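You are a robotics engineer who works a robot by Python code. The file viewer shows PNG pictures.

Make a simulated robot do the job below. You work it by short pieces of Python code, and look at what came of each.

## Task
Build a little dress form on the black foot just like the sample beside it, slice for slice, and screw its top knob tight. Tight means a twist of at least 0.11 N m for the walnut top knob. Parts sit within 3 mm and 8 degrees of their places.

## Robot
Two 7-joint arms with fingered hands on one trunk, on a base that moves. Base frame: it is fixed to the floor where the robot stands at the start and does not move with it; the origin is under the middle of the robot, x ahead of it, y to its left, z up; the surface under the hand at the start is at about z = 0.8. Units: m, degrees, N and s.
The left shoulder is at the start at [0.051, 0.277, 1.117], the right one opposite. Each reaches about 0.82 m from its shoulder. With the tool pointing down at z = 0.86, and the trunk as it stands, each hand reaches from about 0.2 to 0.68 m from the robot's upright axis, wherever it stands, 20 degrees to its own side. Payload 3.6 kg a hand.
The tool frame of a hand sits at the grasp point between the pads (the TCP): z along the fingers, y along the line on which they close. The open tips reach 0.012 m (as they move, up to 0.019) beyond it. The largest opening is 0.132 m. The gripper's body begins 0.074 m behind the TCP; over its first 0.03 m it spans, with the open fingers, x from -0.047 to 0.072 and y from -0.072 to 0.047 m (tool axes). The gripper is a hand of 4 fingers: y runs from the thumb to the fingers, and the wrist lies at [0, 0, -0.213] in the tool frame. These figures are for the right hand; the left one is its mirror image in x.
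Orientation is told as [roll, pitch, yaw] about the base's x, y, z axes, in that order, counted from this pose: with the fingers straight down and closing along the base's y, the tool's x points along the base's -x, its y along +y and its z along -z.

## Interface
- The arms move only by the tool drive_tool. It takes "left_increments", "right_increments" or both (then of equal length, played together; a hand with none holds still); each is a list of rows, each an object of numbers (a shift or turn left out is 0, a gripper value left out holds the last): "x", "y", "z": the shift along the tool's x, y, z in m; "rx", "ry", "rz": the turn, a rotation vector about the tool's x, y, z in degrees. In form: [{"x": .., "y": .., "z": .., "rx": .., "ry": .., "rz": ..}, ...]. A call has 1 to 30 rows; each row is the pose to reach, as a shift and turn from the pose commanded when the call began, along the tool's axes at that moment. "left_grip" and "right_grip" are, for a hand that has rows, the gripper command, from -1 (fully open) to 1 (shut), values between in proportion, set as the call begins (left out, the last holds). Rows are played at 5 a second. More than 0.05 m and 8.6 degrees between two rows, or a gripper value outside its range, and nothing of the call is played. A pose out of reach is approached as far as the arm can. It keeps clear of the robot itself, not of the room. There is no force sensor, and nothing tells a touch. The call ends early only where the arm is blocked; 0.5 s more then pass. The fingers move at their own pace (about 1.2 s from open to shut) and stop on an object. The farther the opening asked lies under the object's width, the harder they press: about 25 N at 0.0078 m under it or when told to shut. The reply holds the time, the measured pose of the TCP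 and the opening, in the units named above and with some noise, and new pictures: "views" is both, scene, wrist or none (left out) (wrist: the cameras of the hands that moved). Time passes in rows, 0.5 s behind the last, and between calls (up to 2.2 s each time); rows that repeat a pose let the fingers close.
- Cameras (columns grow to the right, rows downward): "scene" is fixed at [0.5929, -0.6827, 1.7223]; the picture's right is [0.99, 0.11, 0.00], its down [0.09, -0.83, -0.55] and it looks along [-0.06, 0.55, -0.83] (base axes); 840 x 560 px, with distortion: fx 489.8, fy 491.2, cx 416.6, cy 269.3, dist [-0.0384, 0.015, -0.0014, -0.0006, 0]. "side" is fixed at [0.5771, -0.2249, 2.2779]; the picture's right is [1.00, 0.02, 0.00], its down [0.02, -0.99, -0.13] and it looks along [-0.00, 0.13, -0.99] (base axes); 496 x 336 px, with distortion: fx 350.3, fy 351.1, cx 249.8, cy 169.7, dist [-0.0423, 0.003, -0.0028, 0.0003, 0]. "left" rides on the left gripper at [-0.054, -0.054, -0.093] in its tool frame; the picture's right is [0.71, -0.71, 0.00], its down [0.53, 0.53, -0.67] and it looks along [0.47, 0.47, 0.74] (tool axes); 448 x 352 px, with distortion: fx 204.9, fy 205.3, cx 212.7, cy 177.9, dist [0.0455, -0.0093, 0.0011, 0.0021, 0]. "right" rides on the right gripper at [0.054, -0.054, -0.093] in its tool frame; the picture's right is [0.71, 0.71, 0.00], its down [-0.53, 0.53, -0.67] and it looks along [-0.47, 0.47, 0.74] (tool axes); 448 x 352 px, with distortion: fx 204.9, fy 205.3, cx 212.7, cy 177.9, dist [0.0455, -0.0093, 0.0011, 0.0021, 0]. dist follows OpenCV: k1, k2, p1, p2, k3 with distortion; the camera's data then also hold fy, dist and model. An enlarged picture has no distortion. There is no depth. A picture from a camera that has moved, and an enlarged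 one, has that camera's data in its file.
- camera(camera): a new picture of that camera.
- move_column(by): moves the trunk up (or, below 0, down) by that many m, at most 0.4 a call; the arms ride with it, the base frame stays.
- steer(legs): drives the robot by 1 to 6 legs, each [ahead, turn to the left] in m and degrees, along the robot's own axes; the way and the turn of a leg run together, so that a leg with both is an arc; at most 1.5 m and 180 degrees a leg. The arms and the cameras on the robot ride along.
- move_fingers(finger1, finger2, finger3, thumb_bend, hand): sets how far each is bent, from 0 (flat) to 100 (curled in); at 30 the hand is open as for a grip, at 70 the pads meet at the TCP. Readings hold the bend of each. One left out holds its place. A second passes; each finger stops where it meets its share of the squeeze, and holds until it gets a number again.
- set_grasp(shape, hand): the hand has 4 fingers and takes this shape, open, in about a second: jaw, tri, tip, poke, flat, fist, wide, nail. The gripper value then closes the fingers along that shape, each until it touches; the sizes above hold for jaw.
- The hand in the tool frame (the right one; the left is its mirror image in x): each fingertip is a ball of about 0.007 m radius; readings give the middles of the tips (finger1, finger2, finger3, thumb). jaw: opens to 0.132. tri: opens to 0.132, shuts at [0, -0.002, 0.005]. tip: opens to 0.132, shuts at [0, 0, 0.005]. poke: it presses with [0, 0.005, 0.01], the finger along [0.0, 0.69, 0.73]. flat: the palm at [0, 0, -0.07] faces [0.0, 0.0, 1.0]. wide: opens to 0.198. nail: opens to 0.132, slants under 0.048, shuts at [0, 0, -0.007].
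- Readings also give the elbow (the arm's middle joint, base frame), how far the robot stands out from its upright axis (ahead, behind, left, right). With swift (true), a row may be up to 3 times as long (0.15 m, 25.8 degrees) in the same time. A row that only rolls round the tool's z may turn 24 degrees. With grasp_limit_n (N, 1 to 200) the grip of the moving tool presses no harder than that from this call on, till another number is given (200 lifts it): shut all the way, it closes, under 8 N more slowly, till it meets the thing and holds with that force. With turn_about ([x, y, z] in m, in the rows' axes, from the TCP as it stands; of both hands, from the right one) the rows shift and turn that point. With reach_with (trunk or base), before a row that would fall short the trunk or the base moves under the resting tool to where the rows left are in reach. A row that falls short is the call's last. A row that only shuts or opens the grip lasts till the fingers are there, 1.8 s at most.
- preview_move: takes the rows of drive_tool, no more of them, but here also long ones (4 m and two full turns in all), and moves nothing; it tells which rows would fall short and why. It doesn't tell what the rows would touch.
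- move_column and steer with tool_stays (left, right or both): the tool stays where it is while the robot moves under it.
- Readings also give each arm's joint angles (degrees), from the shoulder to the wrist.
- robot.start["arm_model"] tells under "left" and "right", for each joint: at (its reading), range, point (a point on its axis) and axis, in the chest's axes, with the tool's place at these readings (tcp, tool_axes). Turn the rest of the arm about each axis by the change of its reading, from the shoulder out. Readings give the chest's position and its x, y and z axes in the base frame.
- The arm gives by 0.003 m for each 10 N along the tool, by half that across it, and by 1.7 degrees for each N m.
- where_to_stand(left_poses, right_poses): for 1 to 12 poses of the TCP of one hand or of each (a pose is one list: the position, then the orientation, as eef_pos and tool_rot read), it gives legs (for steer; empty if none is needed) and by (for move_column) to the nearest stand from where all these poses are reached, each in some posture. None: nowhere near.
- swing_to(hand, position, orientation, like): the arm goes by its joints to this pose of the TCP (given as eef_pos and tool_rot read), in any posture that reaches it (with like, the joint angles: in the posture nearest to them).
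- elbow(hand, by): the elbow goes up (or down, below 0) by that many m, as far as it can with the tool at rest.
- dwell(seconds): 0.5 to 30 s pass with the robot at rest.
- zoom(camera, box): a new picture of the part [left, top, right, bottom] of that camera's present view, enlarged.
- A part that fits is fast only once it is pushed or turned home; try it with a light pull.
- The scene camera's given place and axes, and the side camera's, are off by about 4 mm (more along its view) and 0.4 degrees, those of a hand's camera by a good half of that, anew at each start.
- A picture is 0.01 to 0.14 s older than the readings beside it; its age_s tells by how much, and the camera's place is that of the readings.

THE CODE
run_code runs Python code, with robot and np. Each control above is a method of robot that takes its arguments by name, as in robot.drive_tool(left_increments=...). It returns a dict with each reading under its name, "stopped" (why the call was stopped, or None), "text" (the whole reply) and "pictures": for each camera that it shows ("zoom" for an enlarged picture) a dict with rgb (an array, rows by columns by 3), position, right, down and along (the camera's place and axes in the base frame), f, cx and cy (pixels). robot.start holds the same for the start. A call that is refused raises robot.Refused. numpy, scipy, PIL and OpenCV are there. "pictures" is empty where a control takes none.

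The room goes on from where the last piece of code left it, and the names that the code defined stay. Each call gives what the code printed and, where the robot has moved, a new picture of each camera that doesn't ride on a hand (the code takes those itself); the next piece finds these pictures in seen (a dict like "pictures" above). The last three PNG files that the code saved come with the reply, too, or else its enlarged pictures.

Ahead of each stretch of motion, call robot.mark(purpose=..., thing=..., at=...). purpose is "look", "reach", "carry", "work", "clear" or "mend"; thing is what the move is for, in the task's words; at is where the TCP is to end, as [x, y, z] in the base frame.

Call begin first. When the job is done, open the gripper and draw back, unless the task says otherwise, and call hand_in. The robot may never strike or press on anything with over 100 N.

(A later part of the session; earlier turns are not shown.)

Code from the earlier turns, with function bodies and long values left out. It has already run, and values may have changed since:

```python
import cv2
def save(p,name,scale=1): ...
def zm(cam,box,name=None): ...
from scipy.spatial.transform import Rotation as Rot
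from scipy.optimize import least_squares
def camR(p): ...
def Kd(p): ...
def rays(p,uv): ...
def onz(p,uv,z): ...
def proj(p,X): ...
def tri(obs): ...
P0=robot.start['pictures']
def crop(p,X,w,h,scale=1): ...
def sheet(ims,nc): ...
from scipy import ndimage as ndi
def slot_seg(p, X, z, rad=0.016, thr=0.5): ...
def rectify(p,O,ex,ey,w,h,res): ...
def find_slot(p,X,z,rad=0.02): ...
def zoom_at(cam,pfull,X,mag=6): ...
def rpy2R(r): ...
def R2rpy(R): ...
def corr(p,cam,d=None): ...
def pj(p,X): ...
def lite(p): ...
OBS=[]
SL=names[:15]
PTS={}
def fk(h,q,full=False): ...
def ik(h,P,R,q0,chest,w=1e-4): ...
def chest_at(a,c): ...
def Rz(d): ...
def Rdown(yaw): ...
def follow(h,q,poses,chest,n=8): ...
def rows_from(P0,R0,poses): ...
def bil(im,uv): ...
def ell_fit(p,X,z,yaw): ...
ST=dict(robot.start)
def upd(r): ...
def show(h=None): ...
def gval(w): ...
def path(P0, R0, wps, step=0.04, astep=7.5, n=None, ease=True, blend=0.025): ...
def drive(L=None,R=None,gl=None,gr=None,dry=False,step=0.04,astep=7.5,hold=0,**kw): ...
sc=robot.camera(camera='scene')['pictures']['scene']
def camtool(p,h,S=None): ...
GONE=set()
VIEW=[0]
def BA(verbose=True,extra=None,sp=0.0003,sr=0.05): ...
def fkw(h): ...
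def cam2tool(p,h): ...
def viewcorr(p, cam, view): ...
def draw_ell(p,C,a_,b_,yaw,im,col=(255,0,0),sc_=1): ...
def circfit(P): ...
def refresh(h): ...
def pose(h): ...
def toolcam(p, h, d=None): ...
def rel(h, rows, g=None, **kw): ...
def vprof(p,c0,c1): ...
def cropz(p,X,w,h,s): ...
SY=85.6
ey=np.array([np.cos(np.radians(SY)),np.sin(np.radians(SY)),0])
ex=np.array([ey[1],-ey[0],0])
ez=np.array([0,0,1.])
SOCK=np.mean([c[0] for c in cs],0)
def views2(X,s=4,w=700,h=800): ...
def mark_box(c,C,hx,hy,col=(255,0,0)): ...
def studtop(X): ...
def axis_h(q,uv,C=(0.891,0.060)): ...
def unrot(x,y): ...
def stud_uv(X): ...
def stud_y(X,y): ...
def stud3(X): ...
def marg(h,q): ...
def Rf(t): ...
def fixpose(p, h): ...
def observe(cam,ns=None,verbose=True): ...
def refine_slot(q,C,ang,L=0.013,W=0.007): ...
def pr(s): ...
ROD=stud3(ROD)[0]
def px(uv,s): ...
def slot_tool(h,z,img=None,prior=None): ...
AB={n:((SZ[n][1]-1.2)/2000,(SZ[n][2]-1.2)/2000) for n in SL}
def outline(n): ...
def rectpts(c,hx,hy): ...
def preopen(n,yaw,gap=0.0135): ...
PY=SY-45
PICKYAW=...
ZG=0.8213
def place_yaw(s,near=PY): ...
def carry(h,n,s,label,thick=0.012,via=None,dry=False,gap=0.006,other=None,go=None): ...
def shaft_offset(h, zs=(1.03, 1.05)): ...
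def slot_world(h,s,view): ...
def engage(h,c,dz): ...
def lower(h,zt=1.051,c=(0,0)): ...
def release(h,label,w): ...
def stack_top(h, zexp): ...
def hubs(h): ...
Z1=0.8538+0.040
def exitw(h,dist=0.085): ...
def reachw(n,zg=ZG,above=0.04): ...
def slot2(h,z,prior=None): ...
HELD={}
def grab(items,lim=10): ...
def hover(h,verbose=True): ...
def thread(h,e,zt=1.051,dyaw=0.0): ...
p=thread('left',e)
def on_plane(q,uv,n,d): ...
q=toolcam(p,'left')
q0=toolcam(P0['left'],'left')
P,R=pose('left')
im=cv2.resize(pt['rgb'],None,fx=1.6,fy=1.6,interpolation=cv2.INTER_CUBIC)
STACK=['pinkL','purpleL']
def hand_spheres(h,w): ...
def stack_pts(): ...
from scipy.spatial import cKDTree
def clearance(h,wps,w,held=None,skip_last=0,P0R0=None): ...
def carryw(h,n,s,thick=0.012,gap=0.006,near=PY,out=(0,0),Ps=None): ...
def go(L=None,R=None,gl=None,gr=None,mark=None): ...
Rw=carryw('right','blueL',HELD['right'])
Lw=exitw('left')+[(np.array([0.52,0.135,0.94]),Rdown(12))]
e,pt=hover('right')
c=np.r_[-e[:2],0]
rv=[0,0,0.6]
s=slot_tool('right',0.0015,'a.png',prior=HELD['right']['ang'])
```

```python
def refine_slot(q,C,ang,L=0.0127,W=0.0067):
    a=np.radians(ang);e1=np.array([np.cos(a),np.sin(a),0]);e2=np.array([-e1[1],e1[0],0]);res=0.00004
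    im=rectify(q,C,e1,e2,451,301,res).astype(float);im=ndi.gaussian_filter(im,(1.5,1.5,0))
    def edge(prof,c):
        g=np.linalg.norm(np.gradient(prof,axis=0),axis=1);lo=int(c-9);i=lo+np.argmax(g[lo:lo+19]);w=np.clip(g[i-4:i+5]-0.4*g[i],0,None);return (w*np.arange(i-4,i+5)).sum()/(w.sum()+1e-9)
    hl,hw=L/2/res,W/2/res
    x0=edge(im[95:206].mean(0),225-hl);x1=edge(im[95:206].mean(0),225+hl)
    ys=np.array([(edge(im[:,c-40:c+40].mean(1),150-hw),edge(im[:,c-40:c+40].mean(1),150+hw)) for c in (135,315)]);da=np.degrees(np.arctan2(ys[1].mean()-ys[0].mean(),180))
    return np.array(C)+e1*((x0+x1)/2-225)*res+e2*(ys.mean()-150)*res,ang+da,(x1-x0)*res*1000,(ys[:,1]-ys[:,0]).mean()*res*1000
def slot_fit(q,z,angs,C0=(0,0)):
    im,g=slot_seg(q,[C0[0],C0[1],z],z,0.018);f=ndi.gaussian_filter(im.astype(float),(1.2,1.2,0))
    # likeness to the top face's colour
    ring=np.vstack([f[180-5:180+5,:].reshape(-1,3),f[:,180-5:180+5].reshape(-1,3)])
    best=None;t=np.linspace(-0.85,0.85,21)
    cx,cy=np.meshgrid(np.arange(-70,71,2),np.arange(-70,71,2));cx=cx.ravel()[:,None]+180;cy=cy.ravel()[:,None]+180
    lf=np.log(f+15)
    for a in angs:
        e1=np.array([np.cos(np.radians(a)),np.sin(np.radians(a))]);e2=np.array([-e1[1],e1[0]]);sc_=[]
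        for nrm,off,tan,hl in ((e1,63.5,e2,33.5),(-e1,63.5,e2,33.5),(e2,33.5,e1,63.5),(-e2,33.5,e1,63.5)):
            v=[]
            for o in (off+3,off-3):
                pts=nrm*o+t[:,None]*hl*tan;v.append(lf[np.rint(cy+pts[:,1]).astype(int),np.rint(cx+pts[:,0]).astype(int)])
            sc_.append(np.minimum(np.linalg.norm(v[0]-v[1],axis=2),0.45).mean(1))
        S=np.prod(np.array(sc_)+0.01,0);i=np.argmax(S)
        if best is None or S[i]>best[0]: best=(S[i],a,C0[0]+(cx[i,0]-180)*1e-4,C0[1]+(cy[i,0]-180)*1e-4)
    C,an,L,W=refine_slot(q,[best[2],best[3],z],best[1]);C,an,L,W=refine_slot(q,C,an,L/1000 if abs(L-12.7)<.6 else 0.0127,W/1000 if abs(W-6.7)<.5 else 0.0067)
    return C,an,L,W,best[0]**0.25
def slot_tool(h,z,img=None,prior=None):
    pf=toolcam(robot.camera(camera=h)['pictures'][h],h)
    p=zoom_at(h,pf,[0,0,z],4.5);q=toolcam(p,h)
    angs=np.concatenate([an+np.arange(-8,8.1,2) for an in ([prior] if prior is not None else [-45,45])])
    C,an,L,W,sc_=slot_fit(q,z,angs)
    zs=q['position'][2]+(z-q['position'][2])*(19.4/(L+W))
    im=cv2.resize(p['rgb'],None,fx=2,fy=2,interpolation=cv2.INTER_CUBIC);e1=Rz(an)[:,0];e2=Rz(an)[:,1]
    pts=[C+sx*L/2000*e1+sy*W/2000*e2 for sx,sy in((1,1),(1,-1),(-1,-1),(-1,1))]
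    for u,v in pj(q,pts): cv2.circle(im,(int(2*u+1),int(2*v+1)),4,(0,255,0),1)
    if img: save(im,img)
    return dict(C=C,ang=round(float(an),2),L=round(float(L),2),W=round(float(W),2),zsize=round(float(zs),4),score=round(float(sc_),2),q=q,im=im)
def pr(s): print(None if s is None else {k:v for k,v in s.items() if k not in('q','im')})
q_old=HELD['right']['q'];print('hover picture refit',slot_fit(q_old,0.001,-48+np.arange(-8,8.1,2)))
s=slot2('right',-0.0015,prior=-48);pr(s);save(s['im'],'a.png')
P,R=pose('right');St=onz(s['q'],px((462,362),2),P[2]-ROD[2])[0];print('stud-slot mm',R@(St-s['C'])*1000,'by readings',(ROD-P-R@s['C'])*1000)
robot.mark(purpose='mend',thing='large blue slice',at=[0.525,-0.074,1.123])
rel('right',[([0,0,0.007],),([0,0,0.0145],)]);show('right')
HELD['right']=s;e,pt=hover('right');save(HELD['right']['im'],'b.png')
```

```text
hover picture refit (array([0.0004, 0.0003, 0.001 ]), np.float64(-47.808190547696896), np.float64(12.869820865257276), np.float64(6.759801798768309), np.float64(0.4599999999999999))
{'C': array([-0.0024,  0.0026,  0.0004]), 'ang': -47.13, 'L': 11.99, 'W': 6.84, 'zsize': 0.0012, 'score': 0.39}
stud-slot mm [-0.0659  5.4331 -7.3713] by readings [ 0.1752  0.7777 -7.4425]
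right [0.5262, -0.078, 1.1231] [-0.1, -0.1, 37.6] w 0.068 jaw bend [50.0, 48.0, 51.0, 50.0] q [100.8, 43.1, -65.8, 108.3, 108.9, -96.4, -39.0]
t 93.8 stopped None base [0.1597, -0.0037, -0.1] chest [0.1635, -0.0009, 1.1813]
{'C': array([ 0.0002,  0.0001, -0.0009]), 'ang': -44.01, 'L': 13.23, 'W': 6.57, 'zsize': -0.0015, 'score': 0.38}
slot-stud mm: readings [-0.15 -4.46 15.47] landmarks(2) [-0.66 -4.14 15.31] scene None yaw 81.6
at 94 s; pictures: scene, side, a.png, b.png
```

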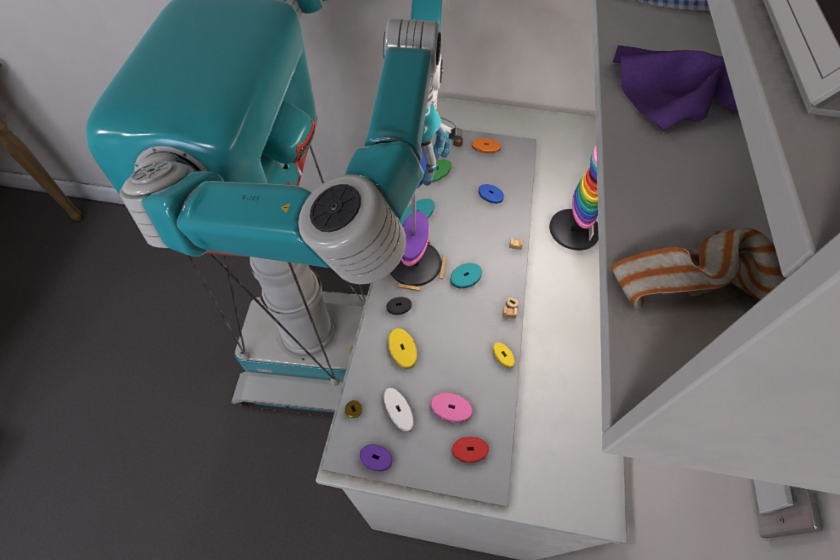

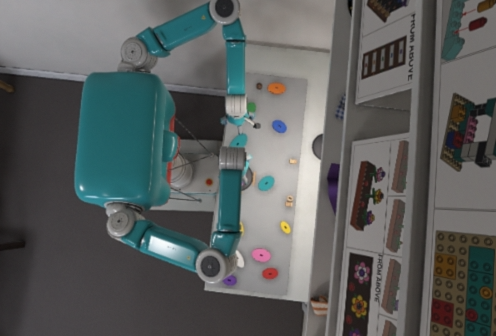

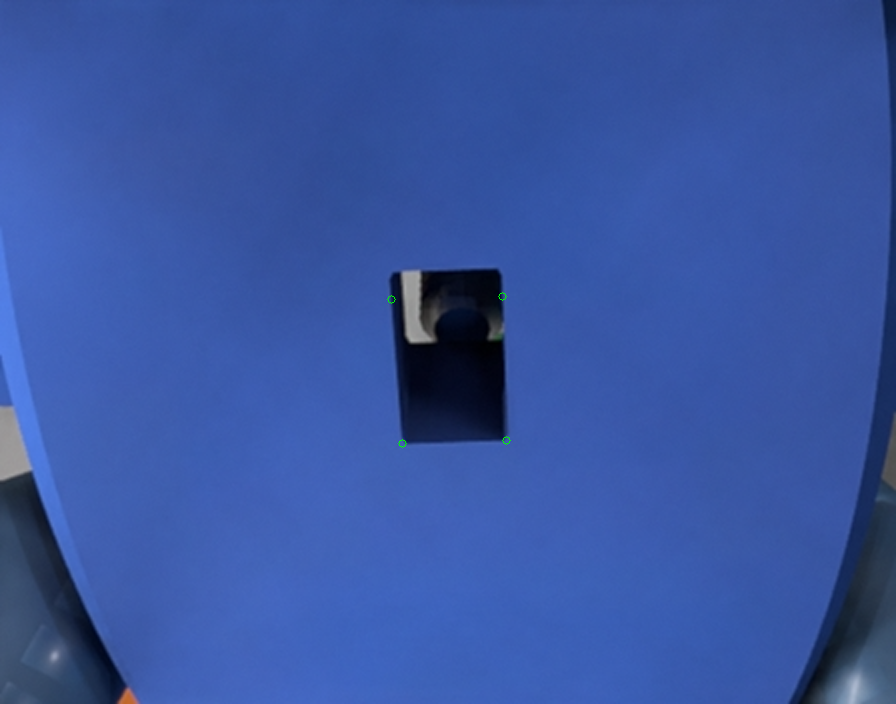

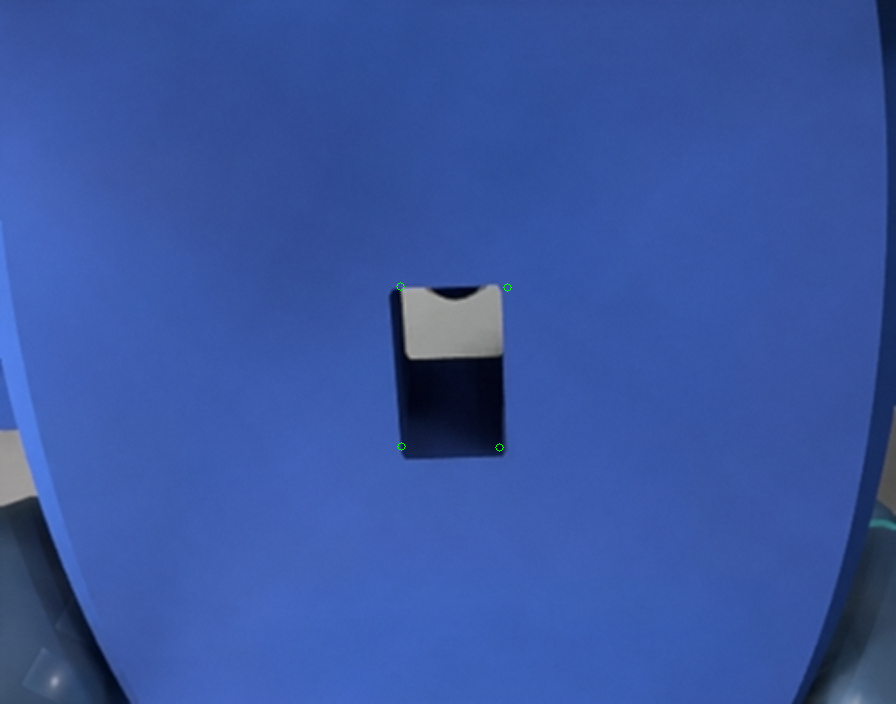

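```python
def slot_quad(p,uv0):
    f=ndi.gaussian_filter(p['rgb'].astype(float),(0.7,0.7,0));H,W=f.shape[:2];u0,v0=map(int,uv0)
    yy,xx=np.mgrid[:H,:W];rr_=np.hypot(xx-u0,yy-v0);k=p['f']/920
    ring=(rr_>72*k)&(rr_<88*k);A=np.c_[np.ones(ring.sum()),xx[ring]-u0,yy[ring]-v0];Y=f[ring];w=np.ones(len(Y),bool)
    for it in range(4):
        co=np.linalg.lstsq(A[w],Y[w],rcond=None)[0];r=np.linalg.norm(A@co-Y,axis=1);w=r<max(6,2*np.median(r))
    bg=co[0]+(xx-u0)[...,None]*co[1]+(yy-v0)[...,None]*co[2]
    d=np.linalg.norm(np.log(f+12)-np.log(np.clip(bg,0,None)+12),axis=2)
    best=None
    for thr in (0.2,0.28,0.36,0.45,0.6):
        m=ndi.binary_opening(ndi.binary_fill_holes(ndi.binary_closing((d>thr)&(rr_<85*k),iterations=2)),iterations=2);lab,n=ndi.label(m)
        for i in range(1,n+1):
            mm=lab==i
            if not 2500*k*k<mm.sum()<7000*k*k: continue
            c=max(cv2.findContours(mm.astype(np.uint8),cv2.RETR_EXTERNAL,cv2.CHAIN_APPROX_NONE)[0],key=len)
            r=cv2.minAreaRect(c);fill=mm.sum()/((r[1][0]+1)*(r[1][1]+1))
            if best is None or fill>best[0]: best=(fill,cv2.boxPoints(r))
    Q=best[1].astype(float);lf=np.log(f+40)
    for it,rng in enumerate((5,2)):
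        lines=[]
        for i in range(4):
            a,b=Q[i],Q[(i+1)%4];t=np.linspace(0.18,0.82,16);pts=a+t[:,None]*(b-a);n=np.array([(b-a)[1],-(b-a)[0]]);n/=np.linalg.norm(n)
            if n@((a+b)/2-Q.mean(0))<0:n=-n
            s=np.arange(-rng-2,rng+2.01,0.25);pr_=bil(lf,pts[:,None,:]+s[None,:,None]*n);g=np.linalg.norm(np.gradient(pr_,axis=1),axis=2);offs=[]
            for gi in g:
                pk=[j for j in range(4,len(s)-4) if gi[j]>=gi[j-1] and gi[j]>=gi[j+1] and gi[j]>max(0.3*gi.max(),0.012)];j=pk[-1] if pk else np.argmax(gi[4:-4])+4
                w=np.clip(gi[j-3:j+4]-0.5*gi[j],0,None);offs.append((w*s[j-3:j+4]).sum()/w.sum())
            E=pts+np.array(offs)[:,None]*n;vx,vy,x0,y0=cv2.fitLine(E.astype(np.float32),cv2.DIST_L1,0,0.01,0.01).ravel();lines.append((np.array([x0,y0]),np.array([vx,vy])))
        Q=np.array([lines[i-1][0]+lines[i-1][1]*np.linalg.solve(np.c_[lines[i-1][1],-lines[i][1]],lines[i][0]-lines[i-1][0])[0] for i in range(4)])
    return Q,best[0]
def slot_tool(h,z,img=None,prior=None):
    pf=toolcam(robot.camera(camera=h)['pictures'][h],h)
    p=zoom_at(h,pf,[0,0,z],4.5);q=toolcam(p,h)
    Q,fill=slot_quad(p,pj(q,[0,0,z])[0]);X=onz(q,Q,z)
    e=[X[1]-X[0]+X[2]-X[3],X[2]-X[1]+X[3]-X[0]];e.sort(key=lambda v:-np.linalg.norm(v));L,W=[np.linalg.norm(v)*500 for v in e]
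    a1=np.degrees(np.arctan2(e[0][1],e[0][0]));a2=np.degrees(np.arctan2(e[1][1],e[1][0]))+90;an=a1+0.2*((a2-a1+90)%180-90);an=(an+90)%180-90
    if prior is not None: an+=180*round((prior-an)/180)
    zs=q['position'][2]+(z-q['position'][2])*(19.4/(L+W))
    im=cv2.resize(p['rgb'],None,fx=2,fy=2,interpolation=cv2.INTER_CUBIC)
    for u,v in Q: cv2.circle(im,(int(2*u+1),int(2*v+1)),4,(0,255,0),1)
    if img: save(im,img)
    return dict(C=X.mean(0),ang=round(float(an),2),L=round(float(L),2),W=round(float(W),2),zsize=round(float(zs),4),fill=round(float(fill),2),q=q,im=im)
s=slot_tool('right',-0.0015,'a.png');pr(s)
def slice_pose(h,n,s,img=None):
    p=zm(h,[100,20,324,240]);q=toolcam(p,h);a,b=AB[n];f=np.log(ndi.gaussian_filter(p['rgb'].astype(float),(0.6,0.6,0))+30)
    im=cv2.resize(p['rgb'],None,fx=3,fy=3,interpolation=cv2.INTER_CUBIC)
    return q,im
q,im=slice_pose('right','blueL',s)
a,b=AB['blueL']
for dz,da,col in ((0,0.002,(255,0,0)),(0.002,0,(0,255,0)),(0.010,0,(255,255,0))): draw_ell(q,s['C']+[0,0,dz],a-da,b-da,s['ang'],im,col,3)
save(im,'b.png');print(ST['right_fingertips'])
```

```text
{'C': array([ 0.0001,  0.    , -0.0015]), 'ang': -46.38, 'L': 13.88, 'W': 6.8, 'zsize': -0.0071, 'fill': 0.94}
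[[0.0405, -0.0003, 0.0046], [0.0006, 0.0432, 0.0042], [-0.0394, -0.0007, 0.005], [0.0002, -0.0417, 0.0059]]
at 94 s; pictures: a.png, b.png
```

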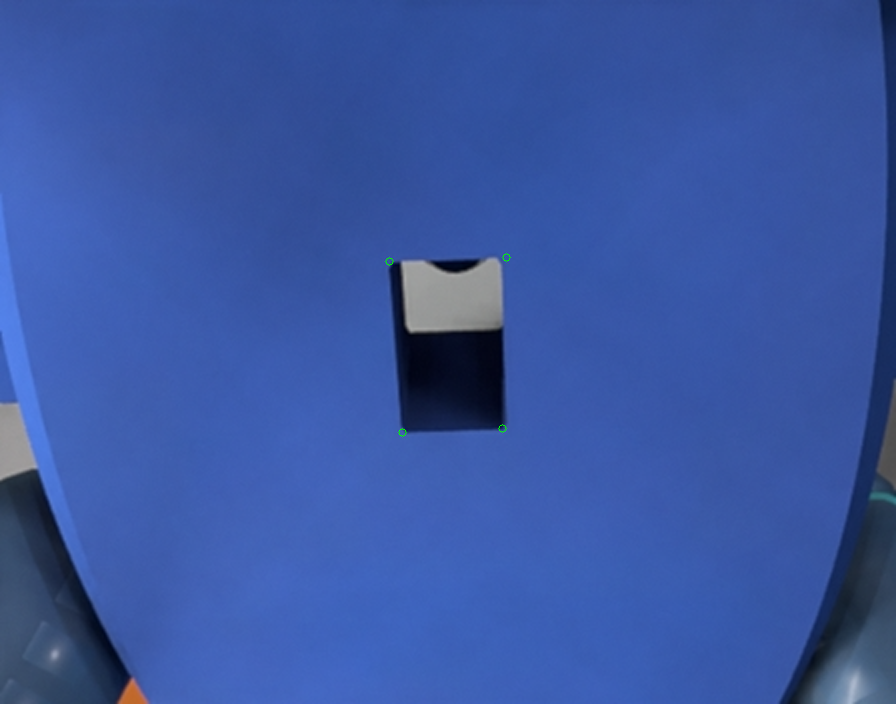

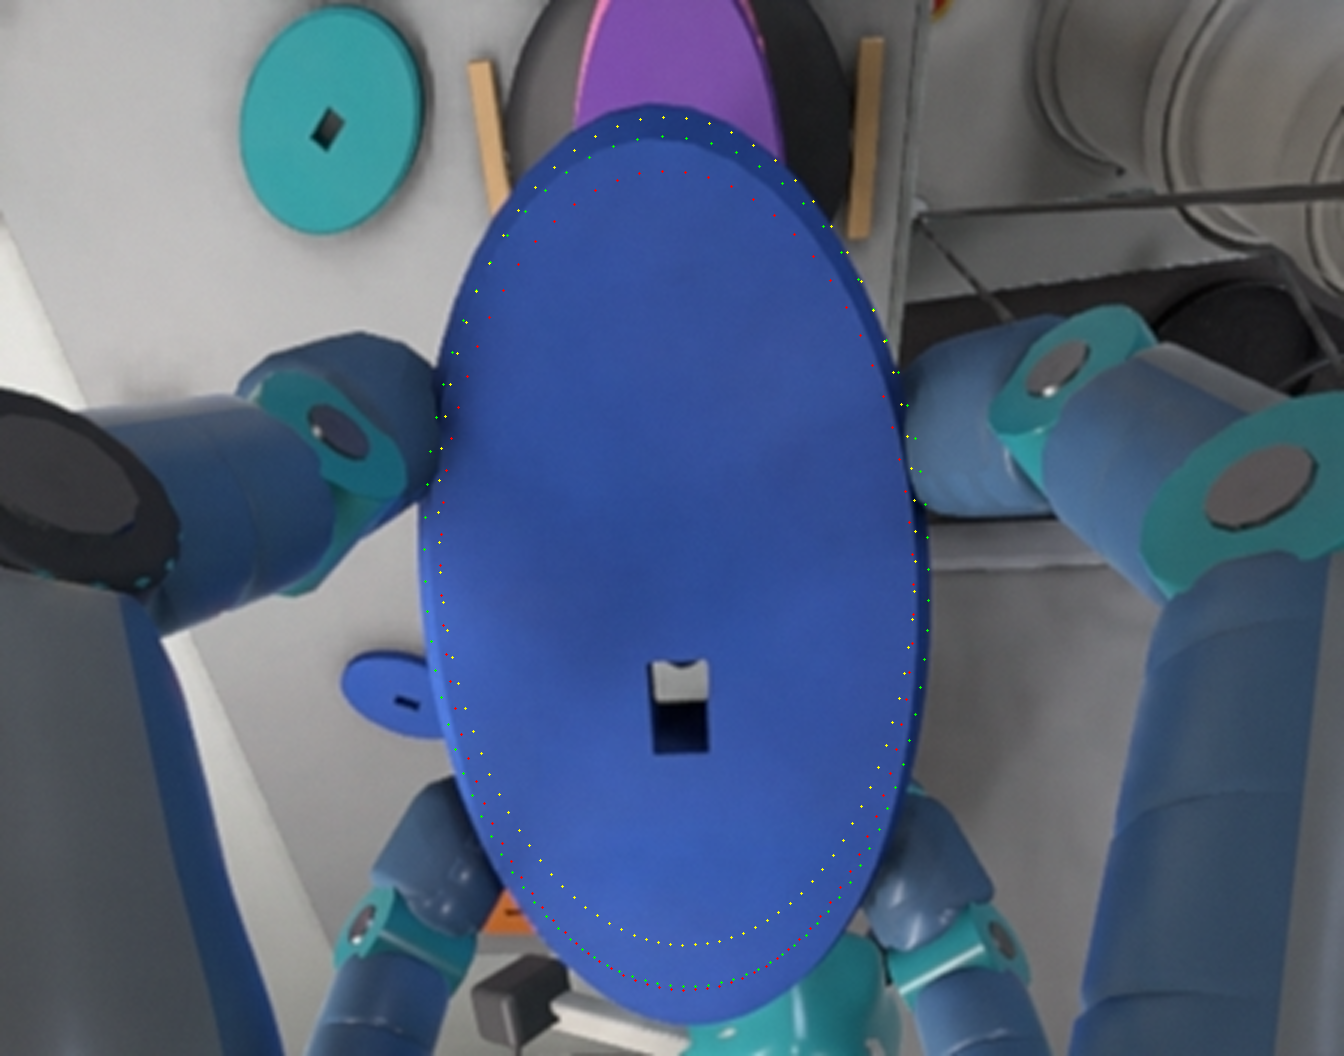

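```python
from scipy.spatial import ConvexHull
def slice_fit(h,n,s,img=None,x0=None):
    p=zm(h,[100,20,324,240]);q=toolcam(p,h);a,b=AB[n];f=np.log(ndi.gaussian_filter(p['rgb'].astype(float),(0.6,0.6,0))+30)
    t=np.linspace(0,2*np.pi,120,endpoint=False)
    M=np.vstack([np.c_[(a-da)*np.cos(t),(b-da)*np.sin(t),0*t+dz] for dz,da in((0,0.002),(0.002,0),(0.010,0))])
    Sq=np.array([[sx*0.00635,sy*0.00335,0] for sx,sy in((1,1),(1,-1),(-1,-1),(-1,1))])
    def T(x,X): return Rot.from_rotvec([x[3],x[4],0]).apply(X@Rz(x[5]).T)+x[:3]
    uc=pj(s['q'],s['C'])[0]
    x=np.r_[s['C'],0,0,s['ang']] if x0 is None else np.array(x0)
    for rng in (16,8,4,2):
        U=pj(q,T(x,M));hv=ConvexHull(U).vertices;Hh=U[hv];tg=np.roll(Hh,-1,0)-np.roll(Hh,1,0);N=np.c_[tg[:,1],-tg[:,0]];N/=np.linalg.norm(N,axis=1,keepdims=True)
        ss=np.arange(-rng-1,rng+1.01,0.25);g=np.linalg.norm(np.gradient(bil(f,Hh[:,None]+ss[None,:,None]*N[:,None]),axis=1),axis=2);j=g[:,4:-4].argmax(1)+4
        E=Hh+ss[j][:,None]*N;w=np.clip(g[np.arange(len(j)),j]/0.08,0,1)
        def res(x): return np.r_[w*((pj(q,T(x,M[hv]))-E)*N).sum(1),(pj(s['q'],x[:3])[0]-uc)*3,(x[5]-s['ang'])*0.5]
        r=least_squares(res,x,x_scale=[.001]*3+[.01,.01,.5],loss='cauchy',f_scale=max(0.4,rng/4));x=r.x
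    if img:
        im=cv2.resize(p['rgb'],None,fx=3,fy=3,interpolation=cv2.INTER_CUBIC)
        for u,v in pj(q,T(x,np.vstack([M[::2],Sq]))): cv2.circle(im,(int(3*u+1),int(3*v+1)),1,(0,255,0),-1)
        save(im,img)
    return x,np.median(np.abs(r.fun))
x,er=slice_fit('right','blueL',s,'a.png');print(x[:3]*1000,np.degrees(x[3:5]),x[5],er)
P,R=pose('right');Rs=Rot.from_rotvec([x[3],x[4],0]).as_matrix()@Rz(x[5]);nrm=-R@Rs[:,2];print('normal',np.degrees(nrm@ex),np.degrees(nrm@ey))
print('slot bottom - stud',(P+R@(x[:3]+Rs[:,2]*0.012)-ROD)*1000)
```

```text
[ 1.3205 -1.2157 -3.6163] [-3.6053 -4.8174] -47.43942162878981 0.325831833769189
normal -1.2617326679122367 -5.879306147495744
slot bottom - stud [ 0.0993 -5.0094  6.2196]
at 94 s; pictures: a.png
```

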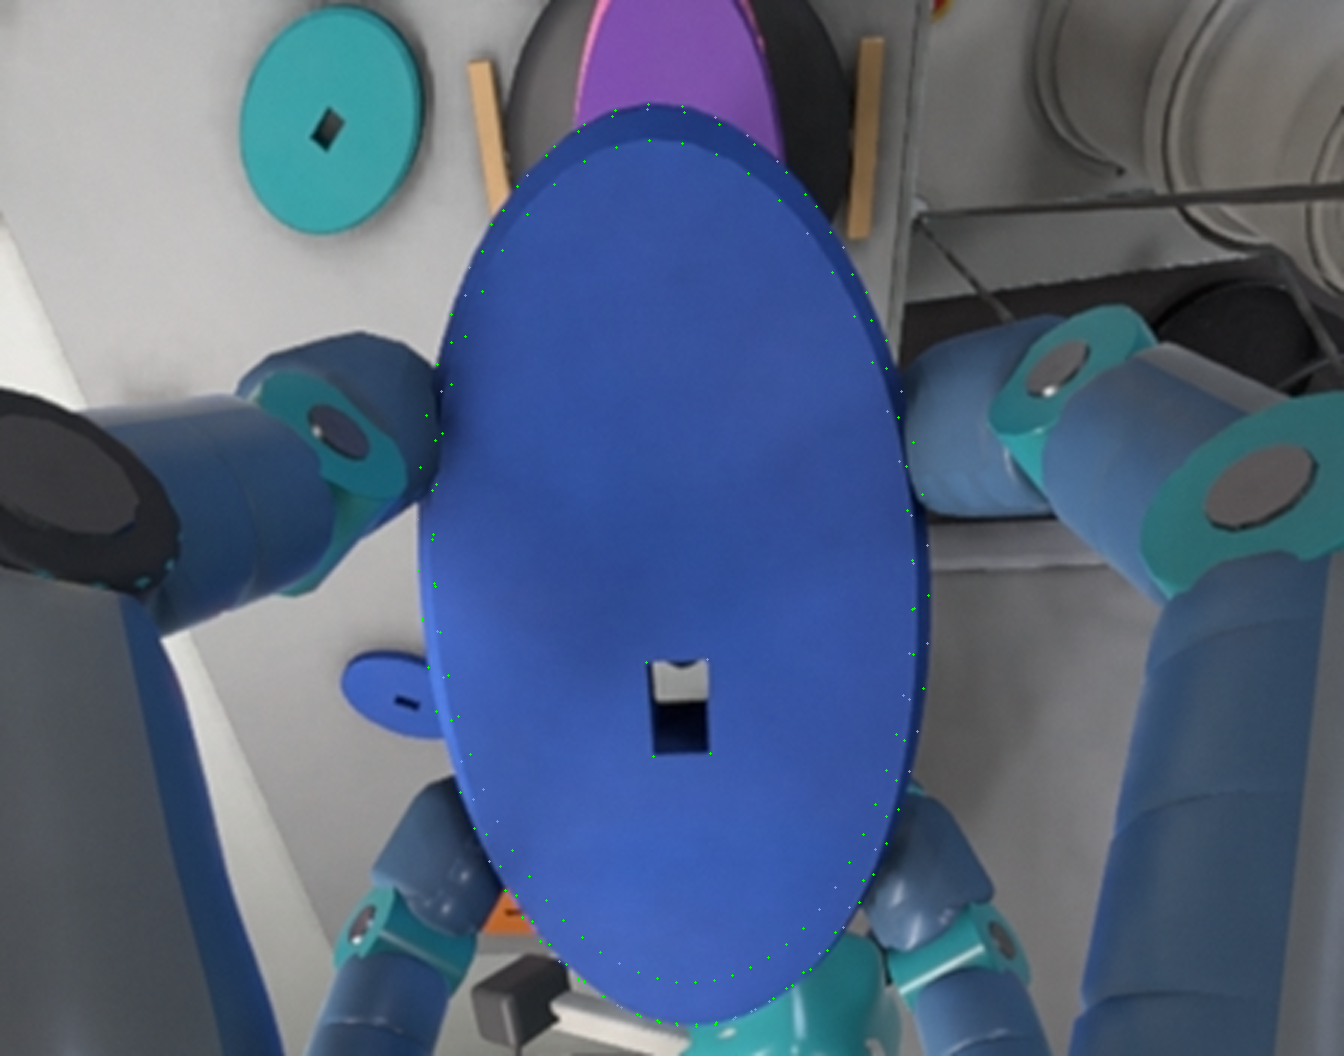

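```python
def Rslice(x): return Rot.from_rotvec([x[3],x[4],0]).as_matrix()@Rz(x[5])
def align_delta(h,x,e_top):
    # rotation (world, about the TCP) that levels and squares the part, and the shift that puts its slot on the rod
    P,R=pose(h);Rw_=R@Rslice(x);n=-Rw_[:,2];r1=Rot.from_rotvec(np.cross(n,ez));d=r1.apply(Rw_[:,0])
    dy=(SY-np.degrees(np.arctan2(d[1],d[0]))+90)%180-90;rot=Rot.from_euler('z',dy,degrees=True)*r1
    v=R@x[:3];sh=-(e_top+rot.apply(v)-v);sh[2]=0
    return np.degrees(rot.as_rotvec()),sh
rv,c=align_delta('right',x,P+R@x[:3]-ROD);print(rv,c*1000)
robot.mark(purpose='carry',thing='large blue slice',at=[ROD[0],ROD[1],1.056])
rel('right',[(0.6*c,0.6*rv),(c,rv),(c+[0,0,-0.003],rv),(c+[0,0,-0.007],rv),(c+[0,0,-0.011],rv)]);show('right')
s=slot_tool('right',-0.0036,'a.png');pr(s);print(pose('right')[0])
```

```text
[-5.7733  1.6815  0.5472] [0.1348 5.8461 0.    ]
right [0.5266, -0.0736, 1.1121] [-3.8, 4.9, 38.0] w 0.0679 jaw bend [50.0, 48.0, 51.0, 50.0] q [102.1, 38.4, -68.7, 104.4, 109.0, -100.2, -39.2]
t 95.3 stopped None base [0.1597, -0.0037, -0.1] chest [0.1637, -0.001, 1.1814]
{'C': array([ 0.0013, -0.0012, -0.0036]), 'ang': -47.39, 'L': 13.42, 'W': 6.59, 'zsize': -0.0063, 'fill': 0.94}
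[ 0.5256 -0.0735  1.1114]
at 95 s; pictures: scene, side, a.png
```

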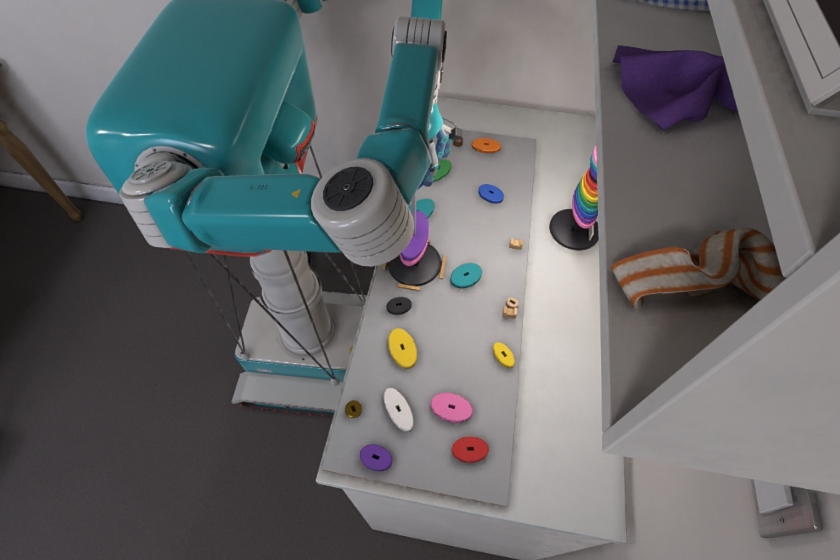

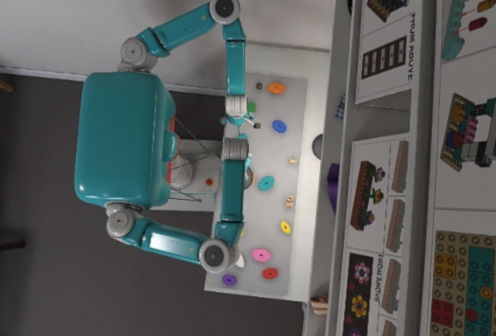

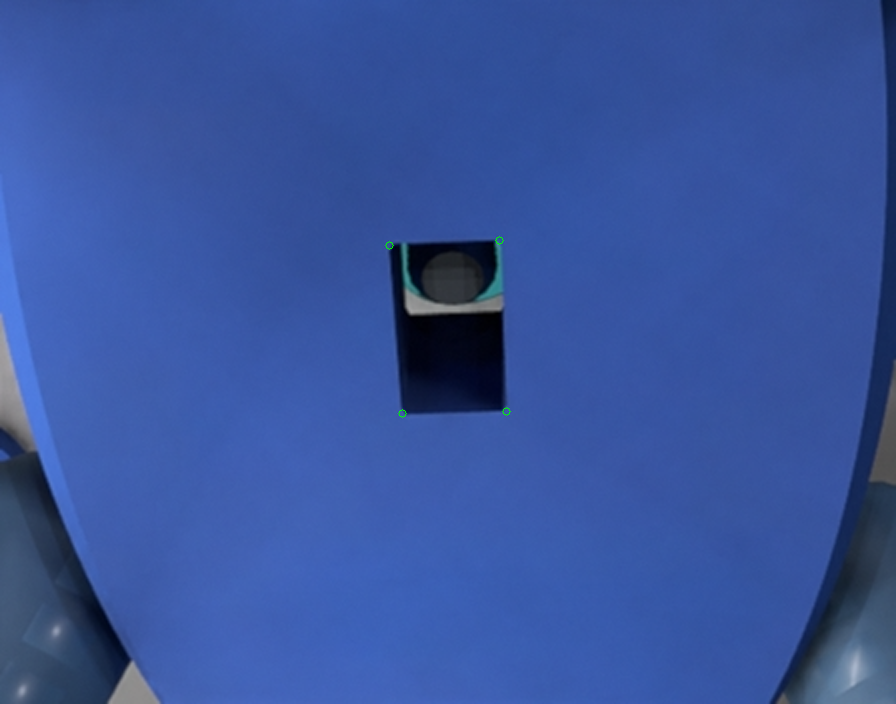

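```python
dz=1.056-pose('right')[0][2]
rel('right',[([0,0,z],) for z in (-0.005,-0.012,-0.022,-0.038,dz)]);show('right');print(pose('right')[0])
save(robot.camera(camera='right')['pictures']['right'],'a.png',2)
```

```text
right [0.5264, -0.0741, 1.0572] [-3.8, 4.9, 38.0] w 0.0677 jaw bend [50.0, 48.0, 50.0, 50.0] q [98.0, 37.5, -73.3, 107.4, 103.8, -94.9, -38.0]
t 96.8 stopped None base [0.1597, -0.0037, -0.1] chest [0.1635, -0.0005, 1.1791]
[ 0.5256 -0.0728  1.0574]
at 97 s; pictures: scene, side, a.png
```

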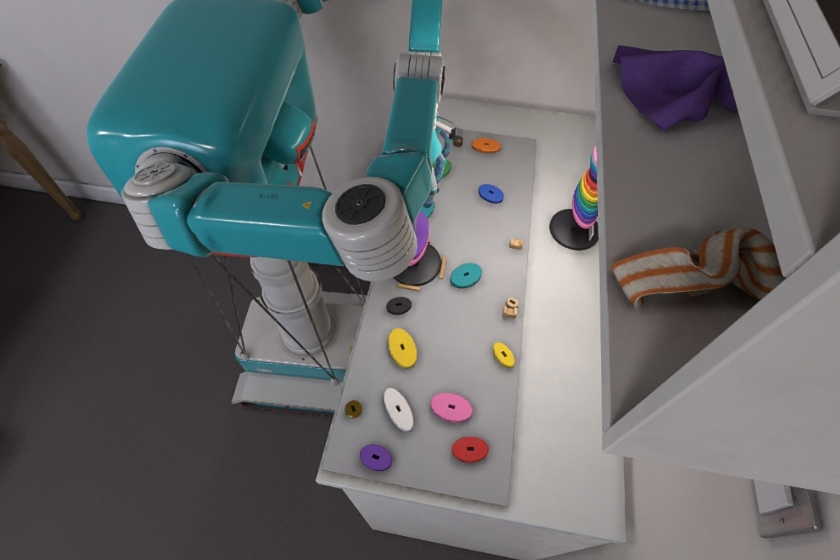

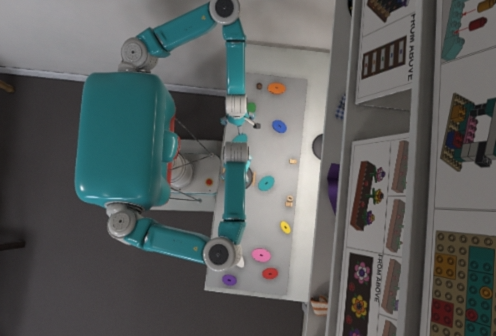

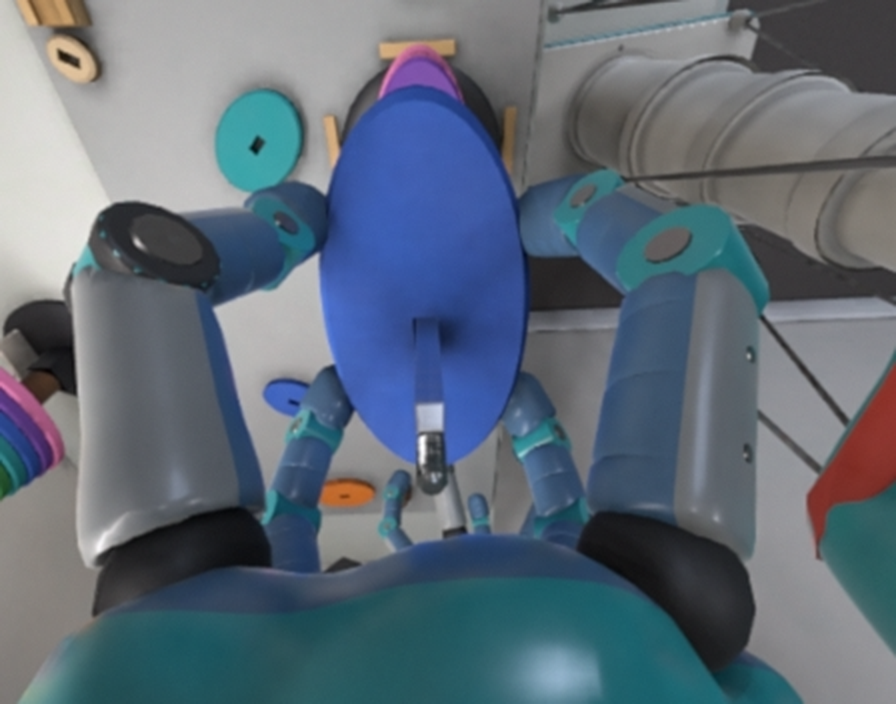

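```python
release('right','large blue slice',0.082);STACK.append('blueL')
def reachw(n,zg=ZG,above=0.04,out=None):
    X=PTS[n];Pg=np.array([X[0],X[1],zg]);Rg=Rdown(PICKYAW[n])
    if out is None: return [(Pg+[0,0,above],Rg),(Pg,Rg,0.016)]
    return [(Pg+np.r_[out,0.055],Rg),(Pg+[0,0,0.022],Rg,0.02),(Pg,Rg,0.014)]
P,R=pose('right')
Rw=[(P-0.085*ey+[0,0,0.012],Rdown(39),0.032),(np.array([0.522,-0.25,0.97]),Rdown(62))]+reachw('yellowL');Lw=reachw('tealL',out=(0,0.02))
print(clearance('right',Rw,0.08),clearance('left',Lw,0.085))
go(Lw,Rw,gr=gval(0.076),mark=('reach','large teal slice',Lw[-1][0]))
print(pose('left')[0]-Lw[-1][0],pose('right')[0]-Rw[-1][0])
l=robot.camera(camera='left')['pictures']['left'];rr=robot.camera(camera='right')['pictures']['right']
save(np.hstack([l['rgb'],rr['rgb']]),'l.png',2)
print(stud3(ROD))
def stack_pic(name='a.png'):
    zt=Z1+0.012*len(STACK);X=np.array([ROD[0],ROD[1],zt])
    pt=corr(zoom_at('scene',corr(sc,'scene'),X-[0,0,0.03],5),'scene');im=cv2.resize(pt['rgb'],None,fx=1.5,fy=1.5,interpolation=cv2.INTER_CUBIC)
    a,b=AB[STACK[-1]];draw_ell(pt,X,a-0.002,b-0.002,SY,im,(255,255,255),1.5);save(im,name)
stack_pic()
```

```text
min clearance 18.4 mm at [ 0.525 -0.08   1.058] min clearance 10.1 mm at [0.517 0.066 0.845]
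left [0.5178, 0.0655, 0.8224] [-0.1, -0.1, 7.6] w 0.085 jaw bend [44.0, 44.0, 44.0, 45.0] q [87.2, 28.3, -103.4, 104.9, -99.4, 60.3, 13.7]
right [0.5231, -0.2825, 0.8224] [0.0, -0.2, 71.9] w 0.076 jaw bend [47.0, 47.0, 47.0, 46.0] q [59.2, 66.1, -81.8, 118.2, 70.7, -69.4, -94.1]
t 101.2 stopped None base [0.1597, -0.0037, -0.1] chest [0.1627, -0.0003, 1.1822]
[ 0.0001 -0.0006  0.001 ] [0.0001 0.0007 0.0005]
(array([ 0.5254, -0.0732,  1.1085]), 0.95, 0.94, array([0., 0.]))
at 101 s; pictures: scene, side, l.png, a.png
```

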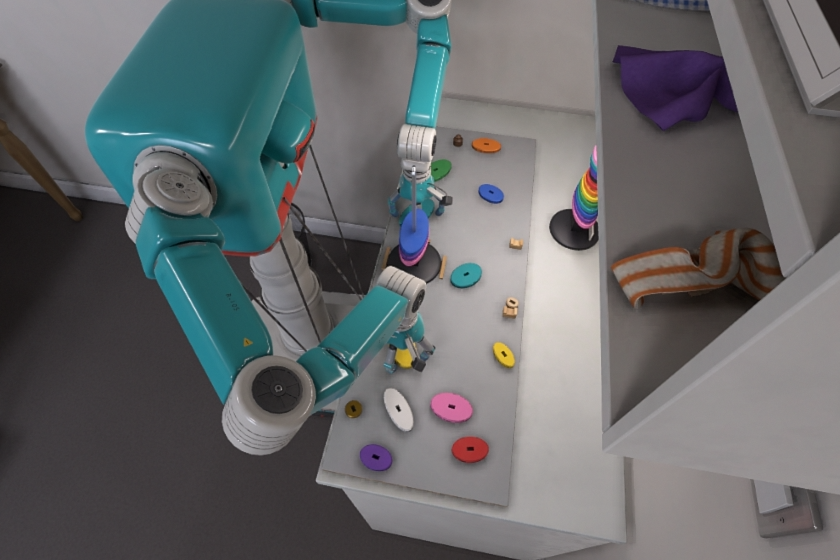

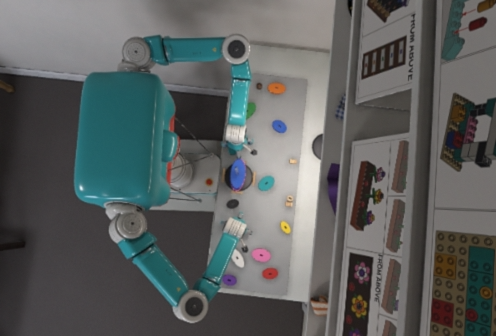

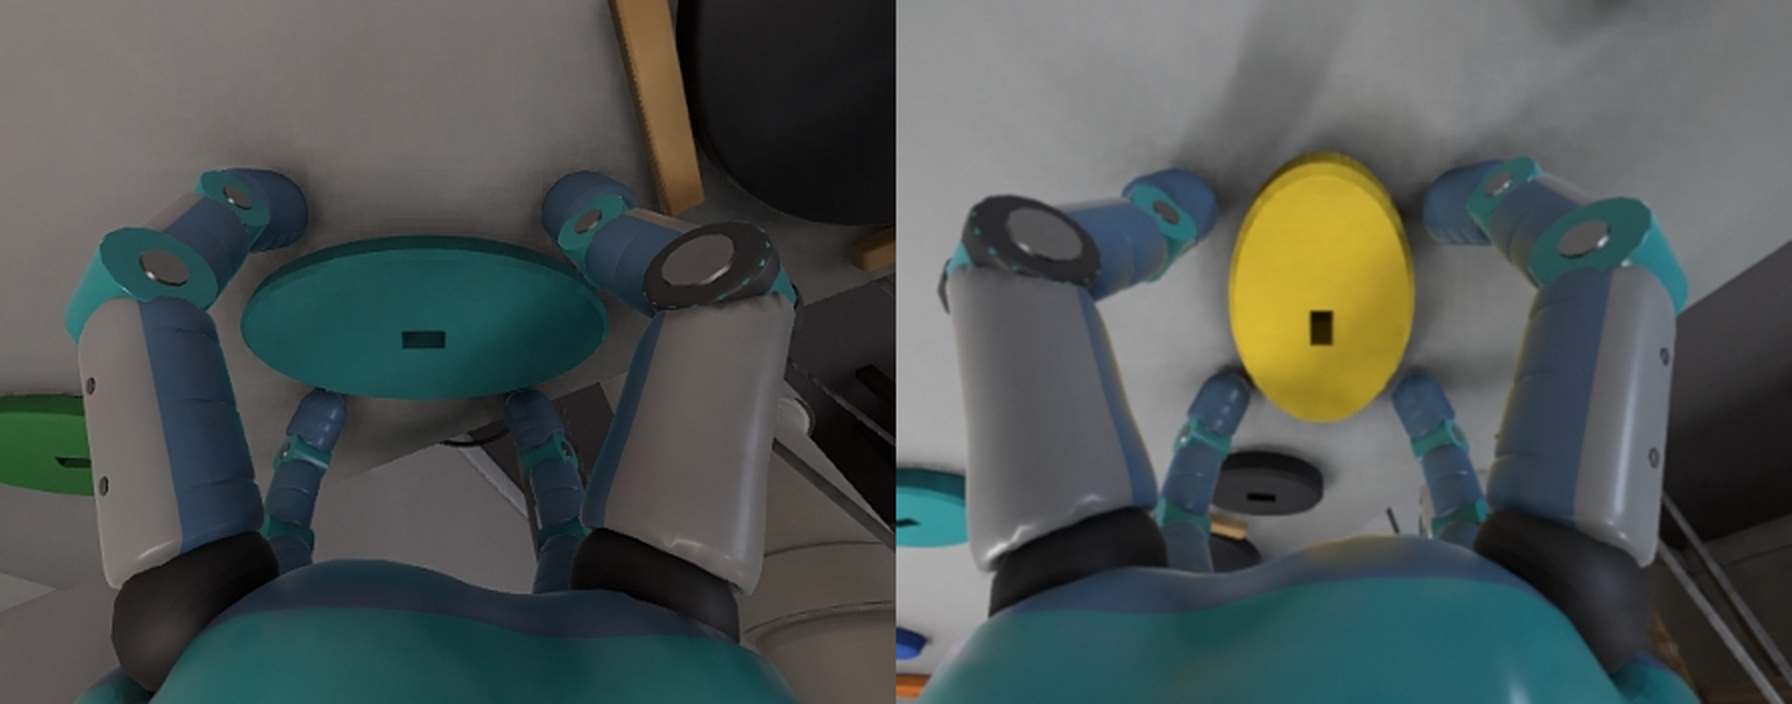

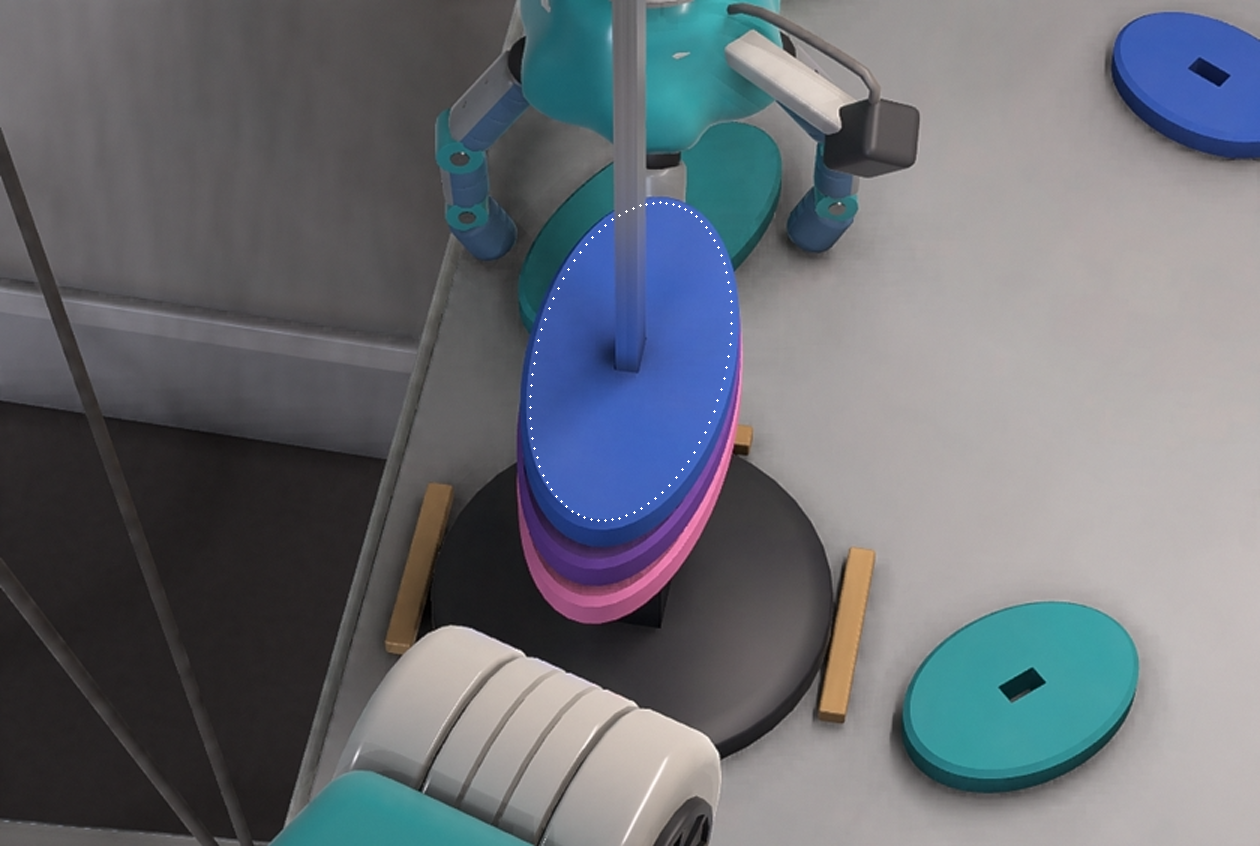

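```python
def upd_rod():
    global ROD
    X,s1,s2,e=stud3(ROD);ok=s1>0.85 and s2>0.7 and e.max()<0.0005 and abs(X[2]-1.1087)<0.0008
    print('rod top',X,s1,s2,'used' if ok else 'NOT used')
    if ok: ROD=X
def part_pose(h,n,z,prior=None):
    s=slot_tool(h,z,prior=prior)
    if n in SL:
        x,er=slice_fit(h,n,s);s['C']=x[:3].copy();s['x']=x;s['er']=round(float(er),2);s['tilt']=np.degrees(x[3:5]).round(1);s['ang']=round(0.5*(s['ang']+x[5]),2);x[5]=s['ang']
    else: s['x']=np.r_[s['C'],0,0,s['ang']]
    return s
def pr(s): print({k:(v*1000).round(2) if k=='C' else v for k,v in s.items() if k not in('q','im','x')})
def grab(h,n,lim=10,other=None):
    # other: (hand, label, opening) lets go in the same call
    P,R=pose(h);s=slot2(h,P[2]-PTS[n][2]);dz=float(np.clip(s['C'][2]-0.0002,0,0.002)) if n in SL else 0.0
    rows=[dict(z=dz)]*(1 if dz<0.0007 else 4);a={h+'_increments':rows if dz>=0.0007 else [dict(z=0.0)],h+'_grip':1}
    if other:
        a[other[0]+'_increments']=[dict(z=0.0)]*len(rows);a[other[0]+'_grip']=gval(other[2]);robot.mark(purpose='clear',thing=other[1],at=list(map(float,pose(other[0])[0])))
    upd(robot.drive_tool(grasp_limit_n=lim,**a))
    P,R=pose(h);s=part_pose(h,n,P[2]-PTS[n][2]);print(n,'tips',np.round(ST[h+'_fingertips'],4).tolist(),'z',P[2].round(4));pr(s);GONE.add(n);HELD[h]=s
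def hover(h,n):
    s0=HELD[h];s=part_pose(h,n,s0['C'][2],prior=s0['ang']);HELD[h]=s;pr(s);mv=np.linalg.norm(s['C']-s0['C'])
    P,R=pose(h);e_read=P+R@s['C']-ROD
    observe(h,verbose=False);nl=sum(1 for o in OBS if o[2].get('view')==VIEW[0]);e_lm=slot_world(h,s,VIEW[0])-ROD
    Sw=ROD+e_lm;e_sc=None
    if h=='left':
        pt=corr(zoom_at('scene',corr(sc,'scene'),Sw,6),'scene')
        try:
            C,an,L,W,sc_=slot_fit(pt,Sw[2],SY+np.arange(-4,4.1,2),Sw[:2])
            if abs(L-12.7)<0.7 and abs(W-6.7)<0.4 and np.linalg.norm(C-Sw)<0.002: e_sc=C-ROD
        except Exception as ex_: pass
    print('moved in grip %.1f mm; slot-stud mm: readings'%(mv*1000),(e_read*1000).round(2),'landmarks(%d)'%nl,(e_lm*1000).round(2),'scene',None if e_sc is None else (e_sc*1000).round(2))
    e=e_lm.copy()
    if e_sc is not None: e[0]=e_sc[0]*0.7+0.3*e[0];e[1]=0.7*e[1]+0.3*e_sc[1]
    rv,c=align_delta(h,s['x'],e);print('turn',rv.round(1),'shift',(c*1000).round(2))
    if np.linalg.norm(rv[:2])<1.5: rv[:2]=0
    ok=mv<0.002 and np.linalg.norm(c)<0.004 and np.linalg.norm(rv)<3.5 and abs(s['L']-12.7)<0.5 and abs(s['W']-6.7)<0.35 and np.linalg.norm(e_read-e_lm)<0.002
    return dict(rv=rv,c=c,ok=ok,gap=e[2])
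def thread(h,hv,zt=1.052):
    c=hv['c'];rv=hv['rv'];dz=zt-pose(h)[0][2]
    zs=[-0.001,-0.005,-0.010,-0.017,-0.025,-0.035,-0.050,-0.067];zs=[z for z in zs if z>dz+0.004]+[dz]
    rel(h,[(c+[0,0,z],rv) for z in zs]);print(h,'at',pose(h)[0],ST[h+'_tool_rot'],ST[h+'_grip_width'])
    return robot.camera(camera=h)['pictures'][h]
upd_rod()
grab('left','tealL')
Lw=carryw('left','tealL',HELD['left'],out=(0,0.02));print(clearance('left',Lw,0.066,'tealL'))
```

```text
rod top [ 0.5254 -0.0732  1.1085] 0.95 0.94 used
tealL tips [[-0.0409, 0.0004, 0.0043], [0.0, 0.0414, 0.005], [0.0404, -0.0007, 0.0049], [-0.0003, -0.0386, 0.005]] z 0.8212
{'C': array([-1.26,  0.95,  0.19]), 'ang': np.float64(-43.22), 'L': 12.71, 'W': 6.78, 'zsize': 0.0003, 'fill': 0.96, 'er': 0.19, 'tilt': array([-0.3, -0.2])}
min clearance 10.0 mm at [0.517 0.065 0.844]
at 102 s; pictures: scene, side, 602_zoom.png, 606_zoom.png, 607_zoom.png
```

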